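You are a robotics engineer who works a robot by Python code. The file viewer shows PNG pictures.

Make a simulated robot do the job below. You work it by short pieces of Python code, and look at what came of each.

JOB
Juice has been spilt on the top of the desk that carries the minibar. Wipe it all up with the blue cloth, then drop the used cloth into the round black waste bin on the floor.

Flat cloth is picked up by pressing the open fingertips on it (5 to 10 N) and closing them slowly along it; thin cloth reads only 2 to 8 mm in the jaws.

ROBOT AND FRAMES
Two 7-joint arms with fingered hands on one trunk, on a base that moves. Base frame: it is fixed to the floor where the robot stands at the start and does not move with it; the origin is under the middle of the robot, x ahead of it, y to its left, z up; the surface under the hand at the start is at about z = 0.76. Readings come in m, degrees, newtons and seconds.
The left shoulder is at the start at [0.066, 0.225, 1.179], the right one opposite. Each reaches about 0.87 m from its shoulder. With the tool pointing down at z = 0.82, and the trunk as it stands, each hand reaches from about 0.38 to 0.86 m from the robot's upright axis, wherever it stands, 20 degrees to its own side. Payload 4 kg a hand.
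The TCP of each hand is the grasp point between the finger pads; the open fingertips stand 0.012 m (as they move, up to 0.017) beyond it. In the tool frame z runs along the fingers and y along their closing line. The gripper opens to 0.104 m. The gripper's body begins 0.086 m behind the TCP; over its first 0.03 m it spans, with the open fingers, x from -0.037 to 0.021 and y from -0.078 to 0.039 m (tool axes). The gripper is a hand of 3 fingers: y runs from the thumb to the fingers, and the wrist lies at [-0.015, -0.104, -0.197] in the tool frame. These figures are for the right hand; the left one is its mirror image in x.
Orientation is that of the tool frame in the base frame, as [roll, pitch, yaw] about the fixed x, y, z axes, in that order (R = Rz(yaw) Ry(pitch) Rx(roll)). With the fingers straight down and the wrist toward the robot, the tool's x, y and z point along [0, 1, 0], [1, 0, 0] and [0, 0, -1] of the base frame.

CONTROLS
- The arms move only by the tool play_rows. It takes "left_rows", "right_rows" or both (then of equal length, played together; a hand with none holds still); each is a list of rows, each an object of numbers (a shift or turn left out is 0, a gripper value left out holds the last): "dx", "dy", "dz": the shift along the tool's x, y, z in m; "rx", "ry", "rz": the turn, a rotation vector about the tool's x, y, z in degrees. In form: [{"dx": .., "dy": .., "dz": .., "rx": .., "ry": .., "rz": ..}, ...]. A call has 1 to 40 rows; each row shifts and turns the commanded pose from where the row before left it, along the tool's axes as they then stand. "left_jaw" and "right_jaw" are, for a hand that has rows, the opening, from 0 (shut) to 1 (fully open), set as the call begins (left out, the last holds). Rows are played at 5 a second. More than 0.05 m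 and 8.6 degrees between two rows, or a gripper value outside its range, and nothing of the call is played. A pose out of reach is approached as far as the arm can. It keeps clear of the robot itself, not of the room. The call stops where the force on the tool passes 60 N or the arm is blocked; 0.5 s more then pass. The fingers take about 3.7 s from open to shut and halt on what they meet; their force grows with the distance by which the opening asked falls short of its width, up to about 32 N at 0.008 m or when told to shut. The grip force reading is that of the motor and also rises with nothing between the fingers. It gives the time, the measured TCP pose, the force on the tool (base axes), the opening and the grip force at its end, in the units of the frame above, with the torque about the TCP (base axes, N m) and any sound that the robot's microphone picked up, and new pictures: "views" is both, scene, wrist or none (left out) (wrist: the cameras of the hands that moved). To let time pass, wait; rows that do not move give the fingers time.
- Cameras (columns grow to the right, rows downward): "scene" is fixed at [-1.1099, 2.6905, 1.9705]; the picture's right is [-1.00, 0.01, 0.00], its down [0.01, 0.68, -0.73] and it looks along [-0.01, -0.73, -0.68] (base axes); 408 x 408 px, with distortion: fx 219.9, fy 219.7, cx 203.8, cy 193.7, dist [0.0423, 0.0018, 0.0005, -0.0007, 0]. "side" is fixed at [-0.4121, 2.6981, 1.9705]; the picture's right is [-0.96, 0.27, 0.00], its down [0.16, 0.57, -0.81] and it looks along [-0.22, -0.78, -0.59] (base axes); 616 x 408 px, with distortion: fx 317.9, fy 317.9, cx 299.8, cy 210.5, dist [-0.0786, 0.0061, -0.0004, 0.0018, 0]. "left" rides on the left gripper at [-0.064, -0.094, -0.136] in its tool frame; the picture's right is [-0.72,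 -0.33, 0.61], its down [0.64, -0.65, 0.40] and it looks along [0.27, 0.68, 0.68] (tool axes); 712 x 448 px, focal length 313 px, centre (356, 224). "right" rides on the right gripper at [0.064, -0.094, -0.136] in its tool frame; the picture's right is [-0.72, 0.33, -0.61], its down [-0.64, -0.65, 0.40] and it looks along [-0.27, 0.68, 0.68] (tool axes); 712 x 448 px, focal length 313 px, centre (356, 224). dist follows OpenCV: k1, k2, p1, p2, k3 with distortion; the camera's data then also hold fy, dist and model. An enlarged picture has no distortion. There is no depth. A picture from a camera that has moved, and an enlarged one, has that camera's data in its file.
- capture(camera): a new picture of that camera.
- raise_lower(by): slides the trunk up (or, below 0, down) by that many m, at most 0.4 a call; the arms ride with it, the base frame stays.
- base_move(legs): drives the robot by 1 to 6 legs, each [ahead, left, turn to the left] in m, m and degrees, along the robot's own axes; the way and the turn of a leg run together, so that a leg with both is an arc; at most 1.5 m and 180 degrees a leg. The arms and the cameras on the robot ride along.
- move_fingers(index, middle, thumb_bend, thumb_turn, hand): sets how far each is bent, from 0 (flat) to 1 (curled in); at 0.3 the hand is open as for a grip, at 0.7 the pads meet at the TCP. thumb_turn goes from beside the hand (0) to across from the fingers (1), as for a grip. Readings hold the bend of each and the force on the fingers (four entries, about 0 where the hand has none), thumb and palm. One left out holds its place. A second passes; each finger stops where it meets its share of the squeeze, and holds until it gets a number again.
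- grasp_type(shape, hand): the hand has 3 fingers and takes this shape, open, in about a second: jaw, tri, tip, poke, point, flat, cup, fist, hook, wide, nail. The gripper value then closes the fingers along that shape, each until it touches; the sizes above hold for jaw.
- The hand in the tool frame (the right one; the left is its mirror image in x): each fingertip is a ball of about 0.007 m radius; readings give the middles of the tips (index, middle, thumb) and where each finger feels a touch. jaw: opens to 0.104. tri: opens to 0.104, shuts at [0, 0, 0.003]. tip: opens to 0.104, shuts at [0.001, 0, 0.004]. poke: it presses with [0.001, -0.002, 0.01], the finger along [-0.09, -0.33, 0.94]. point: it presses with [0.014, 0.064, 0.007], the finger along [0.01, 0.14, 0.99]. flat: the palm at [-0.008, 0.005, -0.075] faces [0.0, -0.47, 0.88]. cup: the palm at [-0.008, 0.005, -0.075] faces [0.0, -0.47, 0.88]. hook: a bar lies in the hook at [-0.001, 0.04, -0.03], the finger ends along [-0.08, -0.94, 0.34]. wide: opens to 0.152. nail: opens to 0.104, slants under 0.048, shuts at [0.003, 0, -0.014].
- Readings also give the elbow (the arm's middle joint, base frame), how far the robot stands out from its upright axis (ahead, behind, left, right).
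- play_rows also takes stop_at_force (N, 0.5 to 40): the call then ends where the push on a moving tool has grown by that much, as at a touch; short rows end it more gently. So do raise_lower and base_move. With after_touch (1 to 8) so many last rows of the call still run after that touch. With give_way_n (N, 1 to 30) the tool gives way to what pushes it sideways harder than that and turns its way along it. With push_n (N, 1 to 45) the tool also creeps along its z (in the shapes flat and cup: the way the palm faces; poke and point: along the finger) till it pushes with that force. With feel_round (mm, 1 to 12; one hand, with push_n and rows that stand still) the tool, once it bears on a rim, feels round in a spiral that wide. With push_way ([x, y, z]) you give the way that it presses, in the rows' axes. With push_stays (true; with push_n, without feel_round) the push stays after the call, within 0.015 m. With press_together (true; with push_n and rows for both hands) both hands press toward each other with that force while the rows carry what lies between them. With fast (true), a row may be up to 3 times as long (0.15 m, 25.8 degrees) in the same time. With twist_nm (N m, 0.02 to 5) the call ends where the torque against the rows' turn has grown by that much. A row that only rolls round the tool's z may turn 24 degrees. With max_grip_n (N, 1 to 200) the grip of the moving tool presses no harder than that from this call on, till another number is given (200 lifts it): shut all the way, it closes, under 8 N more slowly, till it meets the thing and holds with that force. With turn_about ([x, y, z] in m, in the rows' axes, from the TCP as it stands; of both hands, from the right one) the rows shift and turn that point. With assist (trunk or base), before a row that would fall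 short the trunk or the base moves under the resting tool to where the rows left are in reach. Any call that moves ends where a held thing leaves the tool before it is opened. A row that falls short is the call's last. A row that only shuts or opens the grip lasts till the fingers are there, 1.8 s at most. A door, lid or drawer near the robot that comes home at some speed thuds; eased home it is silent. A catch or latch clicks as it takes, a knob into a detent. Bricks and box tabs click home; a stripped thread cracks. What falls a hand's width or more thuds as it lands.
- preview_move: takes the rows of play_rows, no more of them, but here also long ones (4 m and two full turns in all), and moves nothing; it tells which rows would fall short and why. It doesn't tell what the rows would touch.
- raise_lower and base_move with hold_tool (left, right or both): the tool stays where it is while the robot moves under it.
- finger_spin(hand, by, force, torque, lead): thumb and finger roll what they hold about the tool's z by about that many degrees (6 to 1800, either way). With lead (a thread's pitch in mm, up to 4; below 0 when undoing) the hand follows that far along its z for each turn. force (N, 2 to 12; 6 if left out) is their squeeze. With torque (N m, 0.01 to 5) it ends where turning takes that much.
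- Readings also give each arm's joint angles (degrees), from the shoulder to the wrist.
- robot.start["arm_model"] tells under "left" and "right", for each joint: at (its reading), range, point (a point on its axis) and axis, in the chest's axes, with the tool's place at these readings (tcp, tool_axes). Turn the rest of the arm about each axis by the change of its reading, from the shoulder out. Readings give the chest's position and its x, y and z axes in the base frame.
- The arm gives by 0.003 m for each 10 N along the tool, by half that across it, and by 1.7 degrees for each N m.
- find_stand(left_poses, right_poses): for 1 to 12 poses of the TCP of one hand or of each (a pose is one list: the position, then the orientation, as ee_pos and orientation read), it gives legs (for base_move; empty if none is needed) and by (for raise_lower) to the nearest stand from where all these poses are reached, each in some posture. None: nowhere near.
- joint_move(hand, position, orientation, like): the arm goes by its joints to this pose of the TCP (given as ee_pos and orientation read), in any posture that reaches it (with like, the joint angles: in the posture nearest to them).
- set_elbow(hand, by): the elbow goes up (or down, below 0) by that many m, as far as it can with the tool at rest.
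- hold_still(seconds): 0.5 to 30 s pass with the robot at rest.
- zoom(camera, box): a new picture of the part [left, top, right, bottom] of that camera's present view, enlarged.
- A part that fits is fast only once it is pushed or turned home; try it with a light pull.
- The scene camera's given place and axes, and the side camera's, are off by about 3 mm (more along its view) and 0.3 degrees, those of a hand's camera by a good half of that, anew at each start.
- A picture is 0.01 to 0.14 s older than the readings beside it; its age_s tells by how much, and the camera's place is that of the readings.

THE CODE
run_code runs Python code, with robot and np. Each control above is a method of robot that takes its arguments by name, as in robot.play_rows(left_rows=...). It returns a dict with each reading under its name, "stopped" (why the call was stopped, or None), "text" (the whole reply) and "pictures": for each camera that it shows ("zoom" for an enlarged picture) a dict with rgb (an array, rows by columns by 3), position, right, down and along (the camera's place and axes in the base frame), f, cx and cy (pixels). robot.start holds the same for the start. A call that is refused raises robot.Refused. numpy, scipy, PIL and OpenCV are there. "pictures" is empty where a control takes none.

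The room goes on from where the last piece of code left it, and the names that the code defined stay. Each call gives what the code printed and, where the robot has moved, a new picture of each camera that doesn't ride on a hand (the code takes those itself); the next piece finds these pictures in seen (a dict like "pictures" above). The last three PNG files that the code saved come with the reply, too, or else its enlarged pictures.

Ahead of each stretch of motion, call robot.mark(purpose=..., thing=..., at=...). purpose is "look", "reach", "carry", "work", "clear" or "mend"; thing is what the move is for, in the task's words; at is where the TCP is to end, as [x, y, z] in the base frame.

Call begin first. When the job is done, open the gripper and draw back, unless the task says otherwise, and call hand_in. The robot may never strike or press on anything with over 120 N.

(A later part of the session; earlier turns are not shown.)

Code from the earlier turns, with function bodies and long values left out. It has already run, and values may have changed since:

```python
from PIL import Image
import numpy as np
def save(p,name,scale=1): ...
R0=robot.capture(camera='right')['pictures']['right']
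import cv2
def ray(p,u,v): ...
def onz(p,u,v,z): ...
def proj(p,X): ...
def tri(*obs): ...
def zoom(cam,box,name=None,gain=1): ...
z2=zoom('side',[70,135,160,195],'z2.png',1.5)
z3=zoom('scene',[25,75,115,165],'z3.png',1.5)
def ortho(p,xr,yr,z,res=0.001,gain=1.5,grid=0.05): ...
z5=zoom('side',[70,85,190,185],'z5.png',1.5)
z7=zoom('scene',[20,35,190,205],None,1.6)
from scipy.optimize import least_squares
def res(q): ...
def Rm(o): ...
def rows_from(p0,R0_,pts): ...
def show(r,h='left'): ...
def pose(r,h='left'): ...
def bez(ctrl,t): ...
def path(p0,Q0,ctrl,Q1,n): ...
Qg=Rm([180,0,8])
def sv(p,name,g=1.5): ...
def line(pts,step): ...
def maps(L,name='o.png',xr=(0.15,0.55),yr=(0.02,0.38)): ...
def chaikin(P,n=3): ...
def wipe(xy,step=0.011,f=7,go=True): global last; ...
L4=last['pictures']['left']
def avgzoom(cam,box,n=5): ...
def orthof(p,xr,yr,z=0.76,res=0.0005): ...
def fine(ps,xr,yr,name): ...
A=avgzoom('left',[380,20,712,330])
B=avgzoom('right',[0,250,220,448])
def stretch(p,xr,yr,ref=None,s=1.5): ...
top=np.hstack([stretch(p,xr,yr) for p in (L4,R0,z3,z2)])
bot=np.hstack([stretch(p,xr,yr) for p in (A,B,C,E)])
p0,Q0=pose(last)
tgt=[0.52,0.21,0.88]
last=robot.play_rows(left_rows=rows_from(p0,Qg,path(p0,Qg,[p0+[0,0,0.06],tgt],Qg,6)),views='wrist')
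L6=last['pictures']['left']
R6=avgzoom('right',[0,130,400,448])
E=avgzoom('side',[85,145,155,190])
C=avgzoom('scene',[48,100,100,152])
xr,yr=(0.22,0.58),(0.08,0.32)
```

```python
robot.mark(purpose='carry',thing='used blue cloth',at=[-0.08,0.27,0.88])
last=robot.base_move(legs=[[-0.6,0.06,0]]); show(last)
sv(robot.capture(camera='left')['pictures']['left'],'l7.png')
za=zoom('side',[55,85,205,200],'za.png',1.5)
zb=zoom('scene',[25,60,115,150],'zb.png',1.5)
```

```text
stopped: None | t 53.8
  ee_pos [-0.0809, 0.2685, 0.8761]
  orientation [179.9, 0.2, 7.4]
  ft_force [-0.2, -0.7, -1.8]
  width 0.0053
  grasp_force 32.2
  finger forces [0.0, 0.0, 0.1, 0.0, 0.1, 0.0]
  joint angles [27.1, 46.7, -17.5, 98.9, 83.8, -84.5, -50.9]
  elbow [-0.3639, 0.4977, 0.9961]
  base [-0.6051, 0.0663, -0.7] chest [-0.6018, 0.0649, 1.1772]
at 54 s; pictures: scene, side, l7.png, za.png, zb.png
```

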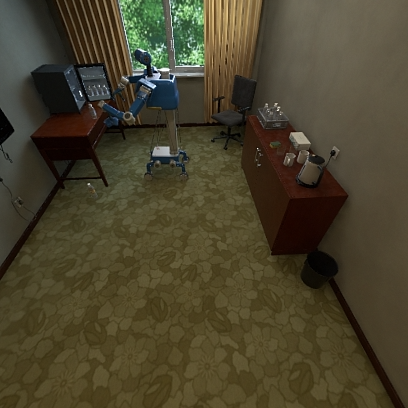

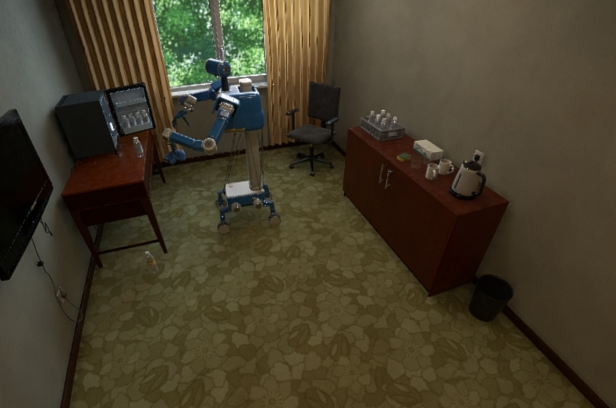

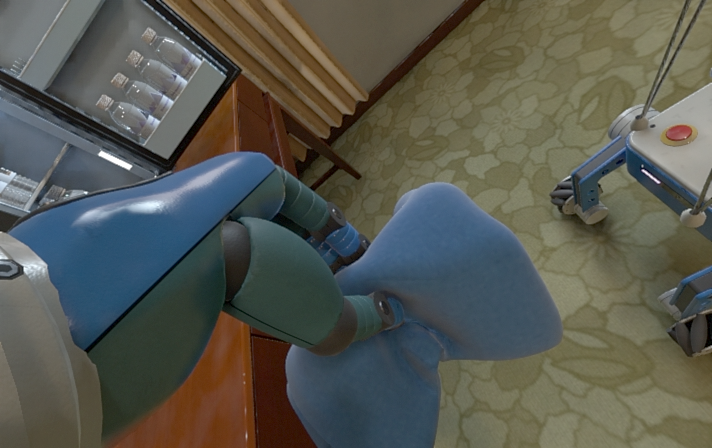

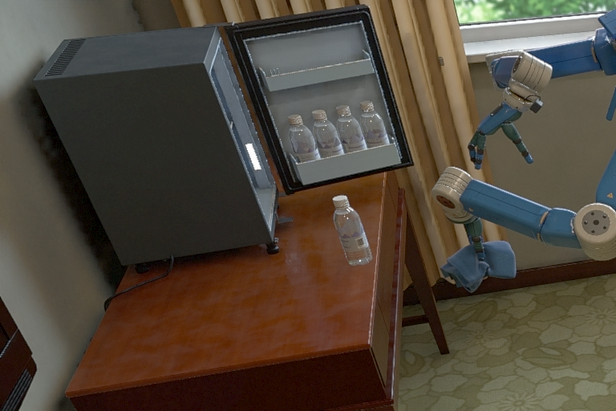

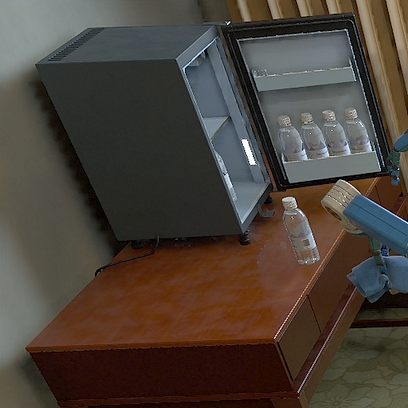

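```python
def leg(a,b):
    th=np.radians((b[2]-a[2]+180)%360-180); d=np.array(b[:2])-np.array(a[:2])
    k=1 if abs(th)<1e-6 else (th/2)/np.sin(th/2)
    ang=np.arctan2(d[1],d[0])-np.radians(a[2])-th/2; Ln=np.linalg.norm(d)*k
    return [float(Ln*np.cos(ang)),float(Ln*np.sin(ang)),float(np.degrees(th))]
b0=last['robot x, y, heading']; W1=(-0.76,0.5,103); W2=(-1.02,1.62,103); W3=(-1.62,2.124,208)
legs=[leg(b0,W1),leg(W1,W2)]; print(legs)
robot.mark(purpose='carry',thing='used blue cloth',at=[-1.98,1.695,0.877])
last=robot.base_move(legs=legs); show(last)
sv(robot.capture(camera='right')['pictures']['right'],'r8.png')
sv(robot.capture(camera='left')['pictures']['left'],'l8.png')
```

```text
[[0.2768674646408467, 0.4518891500680248, 103.69999999999999], [1.1497817466888685, 0.0013910359790322473, 0.0]]
stopped: None | t 64.4
  ee_pos [-1.3888, 2.0697, 0.8772]
  orientation [179.7, 0.3, 112.8]
  ft_force [0.5, 0.2, -1.0]
  width 0.0001
  grasp_force 31.7
  finger forces [0.1, 0.1, 0.1, 0.1, 0.0, 0.0]
  joint angles [27.0, 46.7, -17.5, 98.9, 83.9, -84.5, -50.9]
  elbow [-1.5363, 1.7326, 0.9963]
  base [-1.0506, 1.6176, 104.6] chest [-1.0553, 1.6215, 1.1763]
at 65 s; pictures: scene, side, r8.png, l8.png
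```

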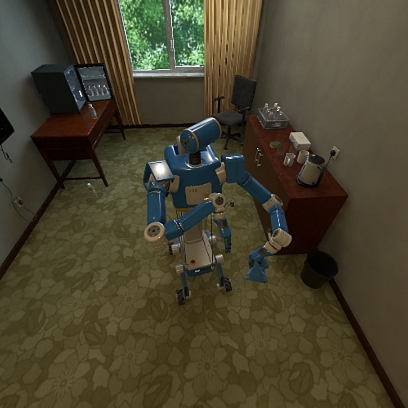

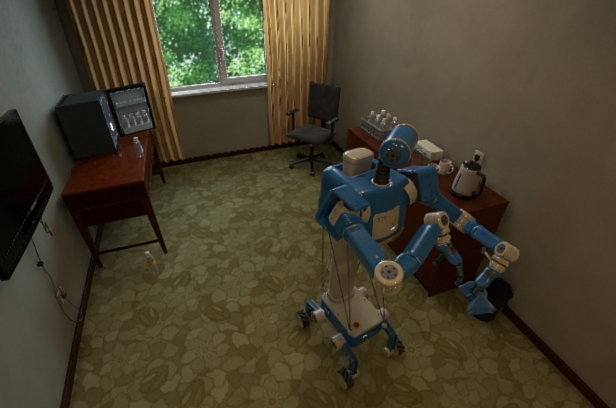

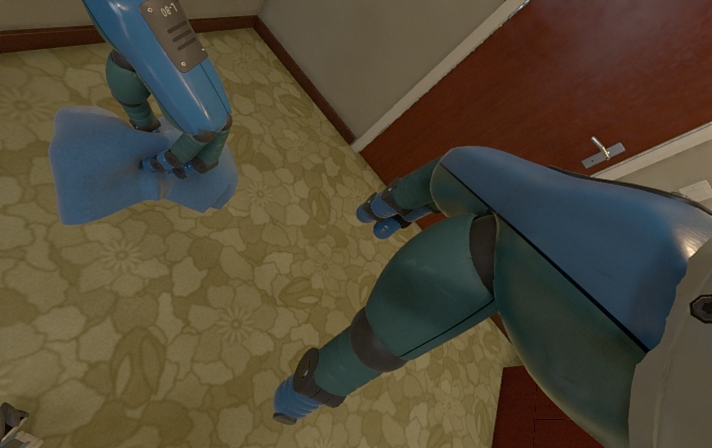

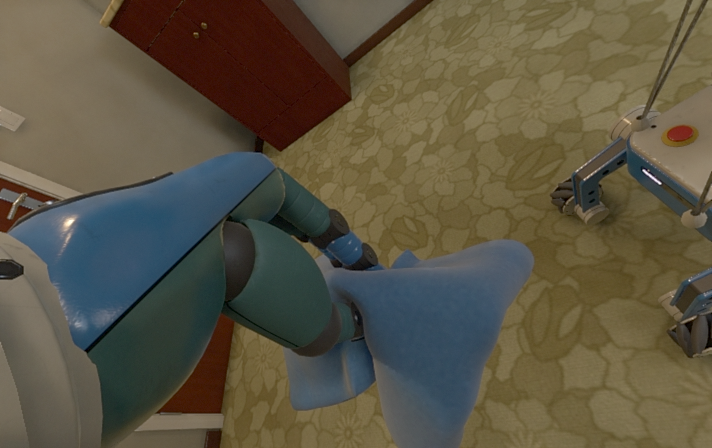

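```python
print(last['left_fingertips'])
za=zoom('side',[435,255,540,325],'za.png',1.5)
zb=zoom('scene',[225,225,295,295],'zb.png',1.5)
```

```text
[[-0.0051, 0.0009, 0.0033], [0.0042, 0.012, 0.0059], [0.0161, -0.0131, 0.0013]]
at 65 s; pictures: za.png, zb.png
```

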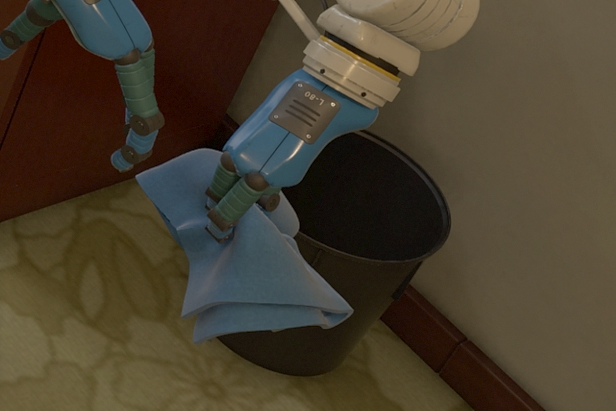

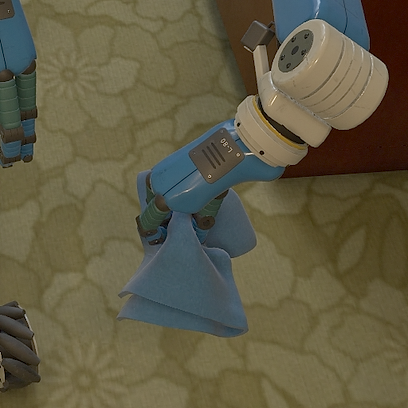

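```python
b0=last['robot x, y, heading']; legs=[leg(b0,(-1.61,2.124,207))]; print(legs)
robot.mark(purpose='carry',thing='used blue cloth',at=[-1.98,1.70,0.877])
last=robot.base_move(legs=legs); show(last); print(last['left_fingertips'],last['right_elbow'],last['right_ee_pos'])
R9=robot.capture(camera='right')['pictures']['right'];sv(R9,'r8.png')
L9=robot.capture(camera='left')['pictures']['left'];sv(L9,'l8.png')
```

```text
[[0.8230762790281528, -0.26668975851199056, 102.39999999999998]]
stopped: None | t 69.6
  ee_pos [-1.982, 1.6986, 0.8759]
  orientation [179.9, 0.4, -145.1]
  ft_force [-0.3, -0.4, -0.4]
  width 0.0
  grasp_force 32.5
  finger forces [0.0, 0.0, 0.0, 0.1, 0.0, 0.0]
  joint angles [27.1, 46.7, -17.5, 98.8, 84.0, -84.6, -51.0]
  elbow [-1.6214, 1.6296, 0.9945]
  base [-1.6128, 2.1238, -153.0] chest [-1.6144, 2.1189, 1.1765]
[[-0.0029, -0.0182, -0.006], [0.009, 0.0103, 0.0068], [0.025, 0.0057, -0.0072]] [-2.0944, 2.1743, 1.148] [-1.9784, 1.8758, 1.0258]
at 70 s; pictures: scene, side, r8.png, l8.png
```

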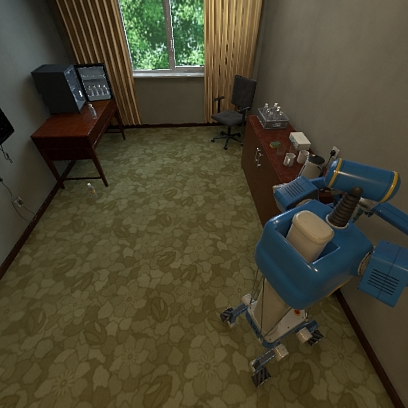

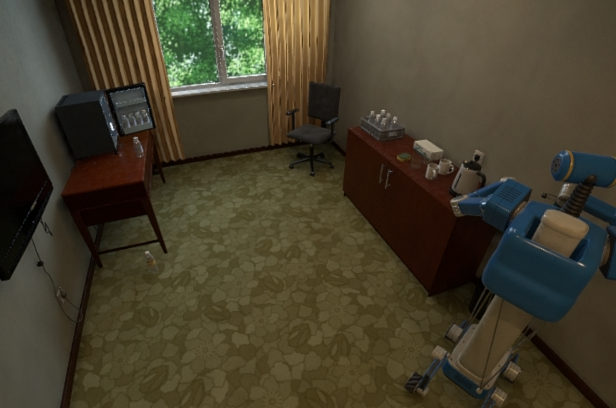

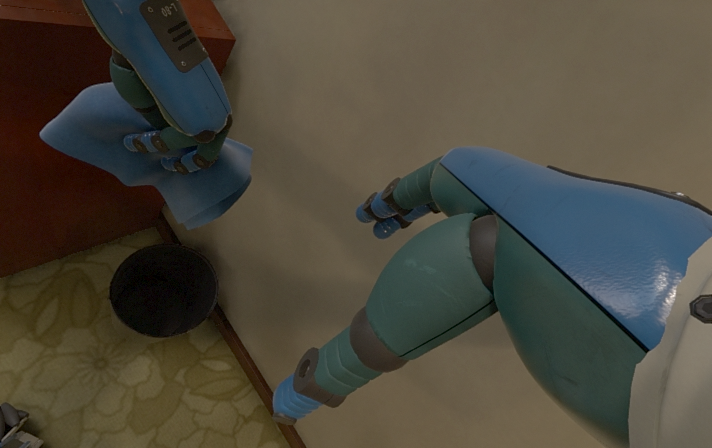

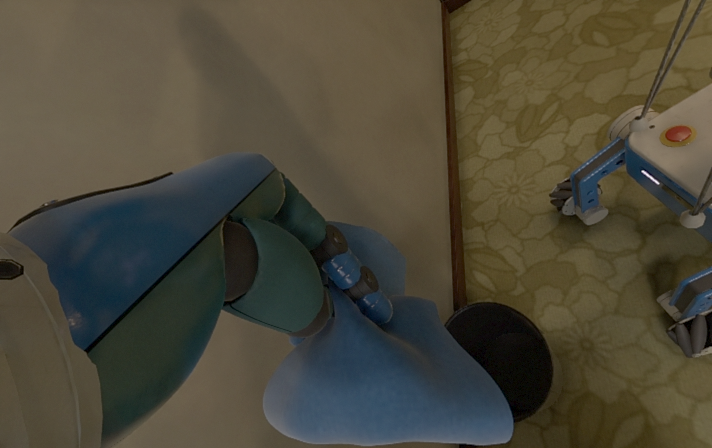

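```python
r9=[(110,288),(125,260),(165,243),(205,260),(218,287),(205,322),(163,337),(125,323)]
l9=[(460,309),(490,302),(525,314),(548,345),(552,375),(540,408),(518,421)]
for p,l in ((R9,r9),(L9,l9)):
    s=least_squares(lambda q:[np.linalg.norm(onz(p,u,v,0.262)[:2]-q[:2])-q[2] for u,v in l],[-2.1,1.7,0.12]); print(s.x)
p0,Q0=pose(last)
for a,b in (((40,133),(513,435)),((188,228),(405,262)),((252,150),(335,222)),((100,84),(265,405))):
    X,e=tri((R9,*a),(L9,*b)); print(Q0.inv().apply(X-p0),e[0])
print('wall',onz(R9,240,345,0.08),onz(L9,452,200,0.08),'sideboard',onz(R9,157,227,0),onz(R9,0,277,0))
for yaw in (-145,-120,-95,-75):
    Q=Rm([180,0,yaw])
    print(yaw,robot.preview_move(left_rows=rows_from(p0,Q0,[([-2.112,1.714,z],Q) for z in (0.8,0.72,0.68,0.65)]))['text'].split('\n')[0])
```

```text
[-2.1066  1.7159  0.1193]
[-2.107   1.7182  0.1201]
[-0.0199 -0.0833  0.0346] 0.0004638462188857291
[-0.0034  0.0539  0.0845] 0.00046598273109027896
[ 0.0152  0.0544 -0.0277] 0.026824288515722054
[ 0.0039 -0.0531 -0.0584] 0.013752064099337645
wall [-2.2608  1.9488  0.08  ] [-2.2747  2.243   0.08  ] sideboard [-2.2279  1.4603  0.    ] [-1.8489  1.4771  0.    ]
-145 every row is in reach
-120 every row is in reach
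-95 every row is in reach
-75 every row is in reach
at 71 s; pictures: scene, side
```

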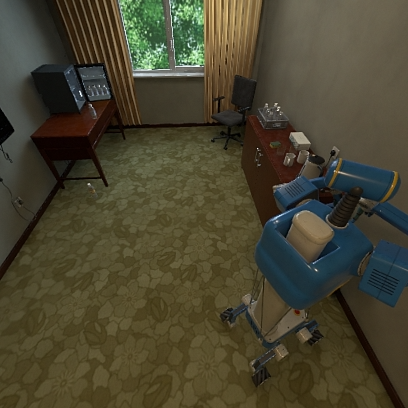

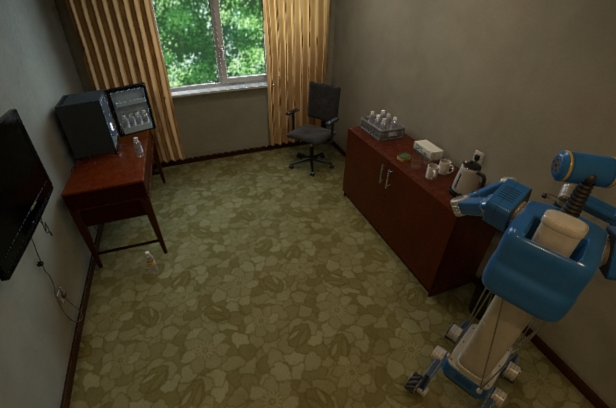

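```python
Qb=Rm([180,0,-105]); tgt=[-2.113,1.719,0.67]
robot.mark(purpose='carry',thing='used blue cloth',at=[-2.113,1.719,0.27])
last=robot.play_rows(left_rows=rows_from(p0,Q0,path(p0,Q0,[[-2.105,1.718,0.82],tgt],Qb,11))); show(last); print(last['left_fingertips'],last['right_elbow'])
if not last['stopped'] and last['left_elbow'][1]>1.62 and last['right_elbow'][0]>-2.14:
    last=robot.raise_lower(by=-0.4); show(last); print(last['text'])
R10=robot.capture(camera='right')['pictures']['right'];sv(R10,'r8.png',1.8)
L10=robot.capture(camera='left')['pictures']['left'];sv(L10,'l8.png',1.8)
```

```text
stopped: None | t 73.8
  ee_pos [-2.1123, 1.7196, 0.6708]
  orientation [179.9, -0.2, -105.1]
  ft_force [-0.1, -0.6, -0.5]
  width 0.0
  grasp_force 32.0
  finger forces [0.1, 0.1, 0.0, 0.0, 0.0, 0.0]
  joint angles [29.5, 22.4, -28.4, 65.5, 49.0, -48.7, -26.4]
  elbow [-1.7034, 1.7224, 0.9311]
  base [-1.6127, 2.1238, -153.0] chest [-1.6134, 2.1205, 1.1767]
[[-0.0036, -0.0198, -0.0064], [0.0098, 0.0067, 0.0074], [0.0268, 0.0082, -0.0079]] [-2.0944, 2.1743, 1.148]
stopped: None | t 79.5
  ee_pos [-2.1129, 1.7197, 0.2714]
  orientation [179.9, -0.3, -105.1]
  ft_force [0.2, 0.0, -1.0]
  width 0.0
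  grasp_force 32.0
  finger forces [0.0, 0.0, 0.0, 0.0, 0.1, 0.1]
  joint angles [29.6, 22.5, -28.5, 65.6, 49.1, -48.7, -26.4]
  elbow [-1.6988, 1.7204, 0.5331]
  base [-1.6128, 2.1238, -153.0] chest [-1.6123, 2.1207, 0.7773]
clock: 79.5
left_ee_pos: [-2.1129, 1.7197, 0.2714]
left_orientation: [179.9, -0.3, -105.1]
left_ft_force: [0.2, 0.0, -1.0]
left_wrist_torque: [0.08, -0.04, -0.06]
left_width: 0.0
left_grasp_force: 32.0
left_shape: jaw
left_bend: [0.78, 0.68, 0.71, 1.0]
left_finger forces: [0.0, 0.0, 0.0, 0.0, 0.1, 0.1]
left_fingertips: [[-0.0028, -0.0214, -0.0082], [0.0098, 0.0067, 0.0074], [0.0268, 0.0082, -0.0079]]
left_joint angles: [29.6, 22.5, -28.5, 65.6, 49.1, -48.7, -26.4]
left_elbow: [-1.6988, 1.7204, 0.5331]
right_ee_pos: [-1.9772, 1.8767, 0.6271]
right_orientation: [-179.9, 0.1, -63.1]
right_ft_force: [-0.2, 0.2, 0.4]
right_wrist_torque: [0.03, 0.03, -0.01]
right_width: 0.1039
right_grasp_force: 0.1
right_shape: jaw
right_bend: [0.3, 0.3, 0.3, 0.97]
right_finger forces: [0.0, 0.0, 0.0, 0.0, 0.1, 0.0]
right_fingertips: [[0.0063, 0.0582, 0.0027], [-0.0111, 0.059, 0.0035], [0.0006, -0.0594, 0.0023]]
right_joint angles: [76.9, 27.0, -59.5, 123.6, -130.0, 112.9, -83.6]
right_elbow: [-2.0927, 2.1767, 0.7482]
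trunk travel left (down, up): [-0.193, 0.747]
robot x, y, heading: [-1.6128, 2.1238, -153.0]
stands out: [0.674, 0.33, 0.396, 0.335]
chest position: [-1.6123, 2.1207, 0.7773]
chest axes: [[-0.8919, -0.4522, -0.0027], [0.4522, -0.8919, -0.0007], [-0.0021, -0.0019, 1.0]]
at 80 s; pictures: scene, side, r8.png, l8.png
```

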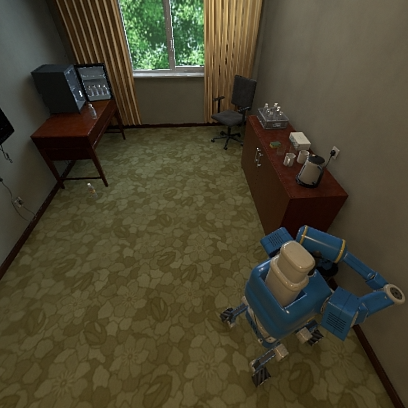

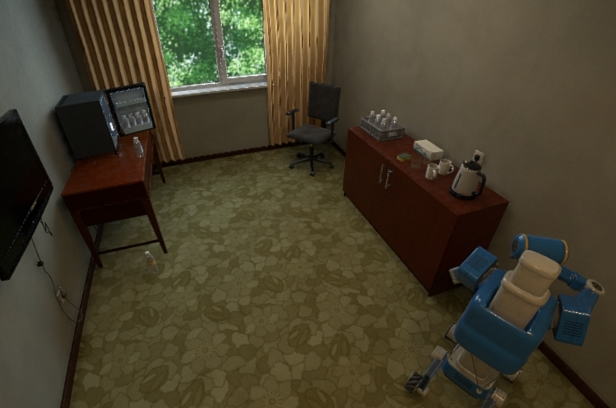

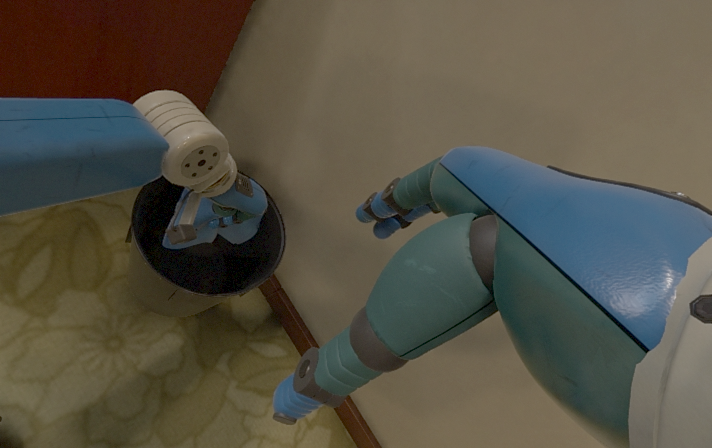

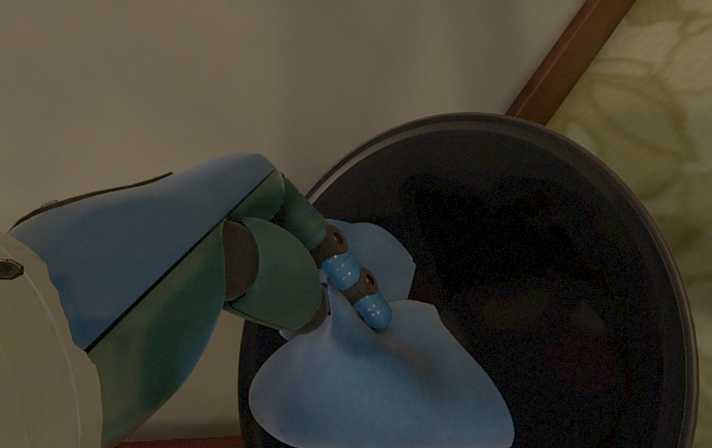

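```python
robot.mark(purpose='clear',thing='used blue cloth',at=[-2.113,1.719,0.271])
last=robot.play_rows(left_rows=[dict(dz=0)]*8,left_jaw=1,views='wrist'); show(last); print(last['left_fingertips']); print(last['text'].split('\n')[-2:])
sv(last['pictures']['left'],'l8.png',1.8)
sv(robot.capture(camera='right')['pictures']['right'],'r8.png',1.8)
```

```text
stopped: None | t 82.3
  ee_pos [-2.1118, 1.7198, 0.2717]
  orientation [179.9, -0.2, -105.1]
  ft_force [0.3, 0.1, 0.0]
  width 0.0966
  grasp_force 0.0
  finger forces [0.0, 0.0, 0.0, 0.1, 0.1, 0.0]
  joint angles [29.7, 22.5, -28.4, 65.3, 49.3, -48.7, -26.6]
  elbow [-1.7006, 1.7234, 0.5321]
  base [-1.6127, 2.1238, -153.0] chest [-1.6123, 2.1207, 0.7773]
[[-0.0061, 0.0596, 0.0017], [0.0118, 0.0592, 0.0039], [0.0003, -0.06, 0.0012]]
['chest position: [-1.6123, 2.1207, 0.7773]', 'chest axes: [[-0.8919, -0.4522, -0.0027], [0.4522, -0.8919, -0.0007], [-0.0021, -0.0019, 1.0]]']
at 83 s; pictures: scene, side, l8.png, r8.png
```

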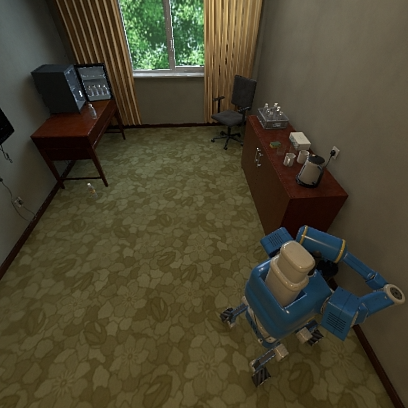

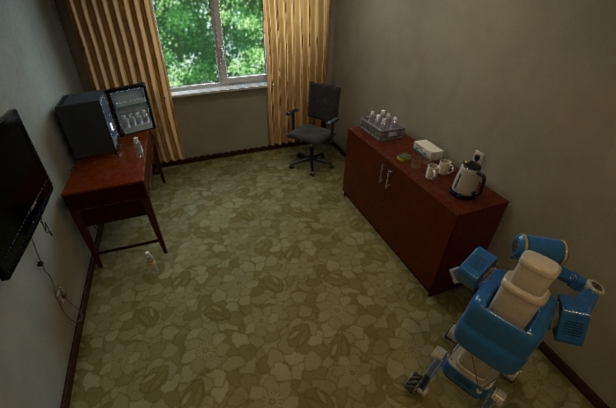

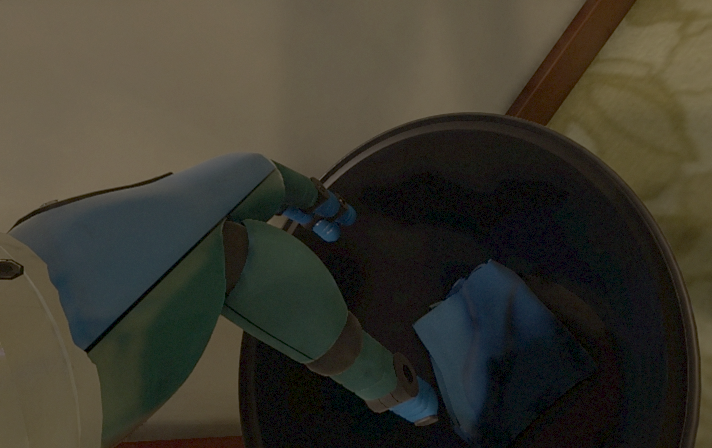

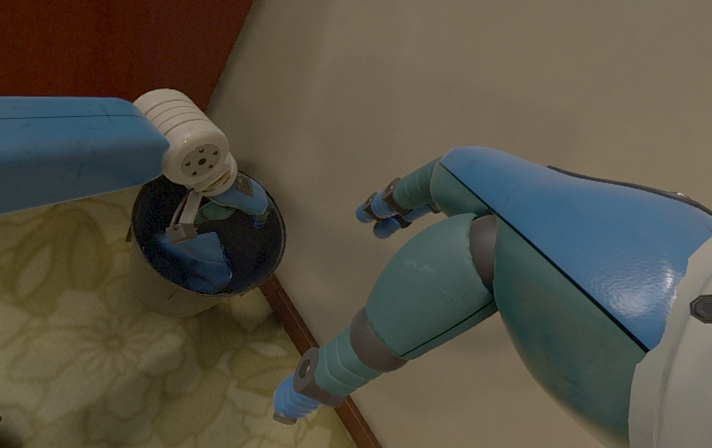

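```python
robot.mark(purpose='clear',thing='round black waste bin',at=[-2.112,1.72,0.62])
last=robot.raise_lower(by=0.35); show(last)
zr=zoom('right',[20,170,340,370],'zr.png',2.0)
za=zoom('side',[55,115,175,200],'za.png',1.5)
zb=zoom('scene',[20,50,200,230],'zb.png',1.5)
```

```text
stopped: None | t 87.4
  ee_pos [-2.1113, 1.7198, 0.6206]
  orientation [179.9, -0.2, -105.1]
  ft_force [0.4, -0.5, -0.2]
  width 0.0966
  grasp_force 0.0
  finger forces [0.1, 0.0, 0.0, 0.1, 0.0, 0.0]
  joint angles [29.5, 22.5, -28.4, 65.6, 49.1, -48.8, -26.4]
  elbow [-1.6981, 1.7226, 0.8779]
  base [-1.6127, 2.1238, -153.0] chest [-1.6135, 2.1201, 1.1281]
at 88 s; pictures: scene, side, zr.png, za.png, zb.png
```

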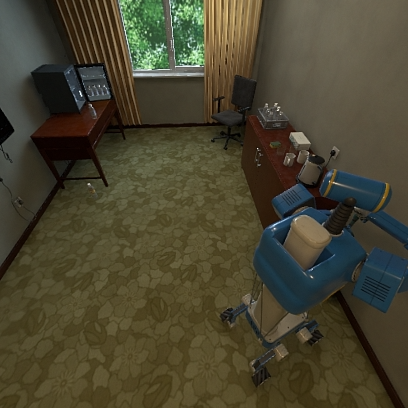

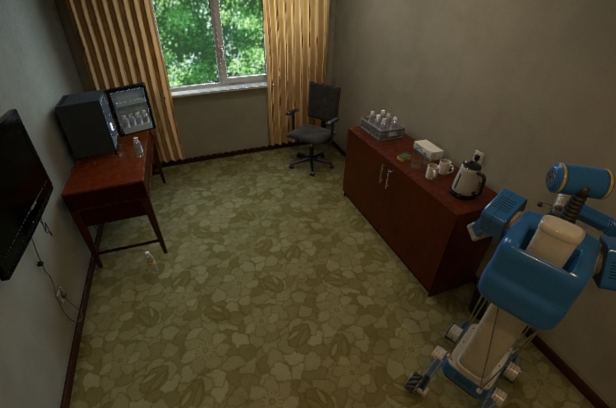

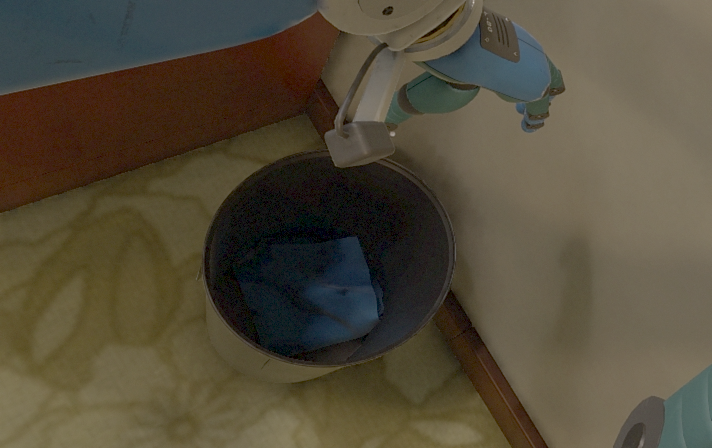

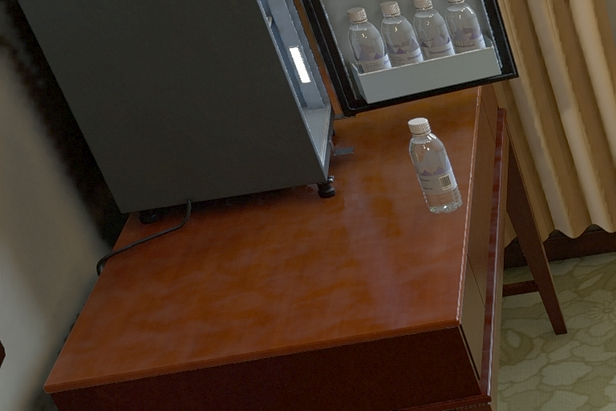

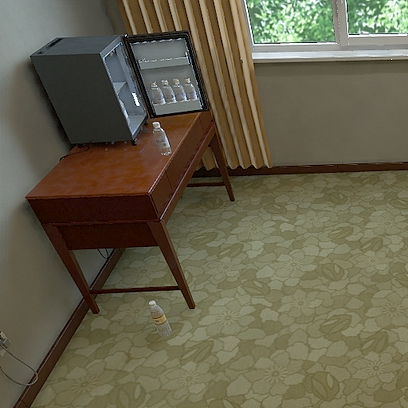

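Request:
hand_in()

```text
Handed in.
```

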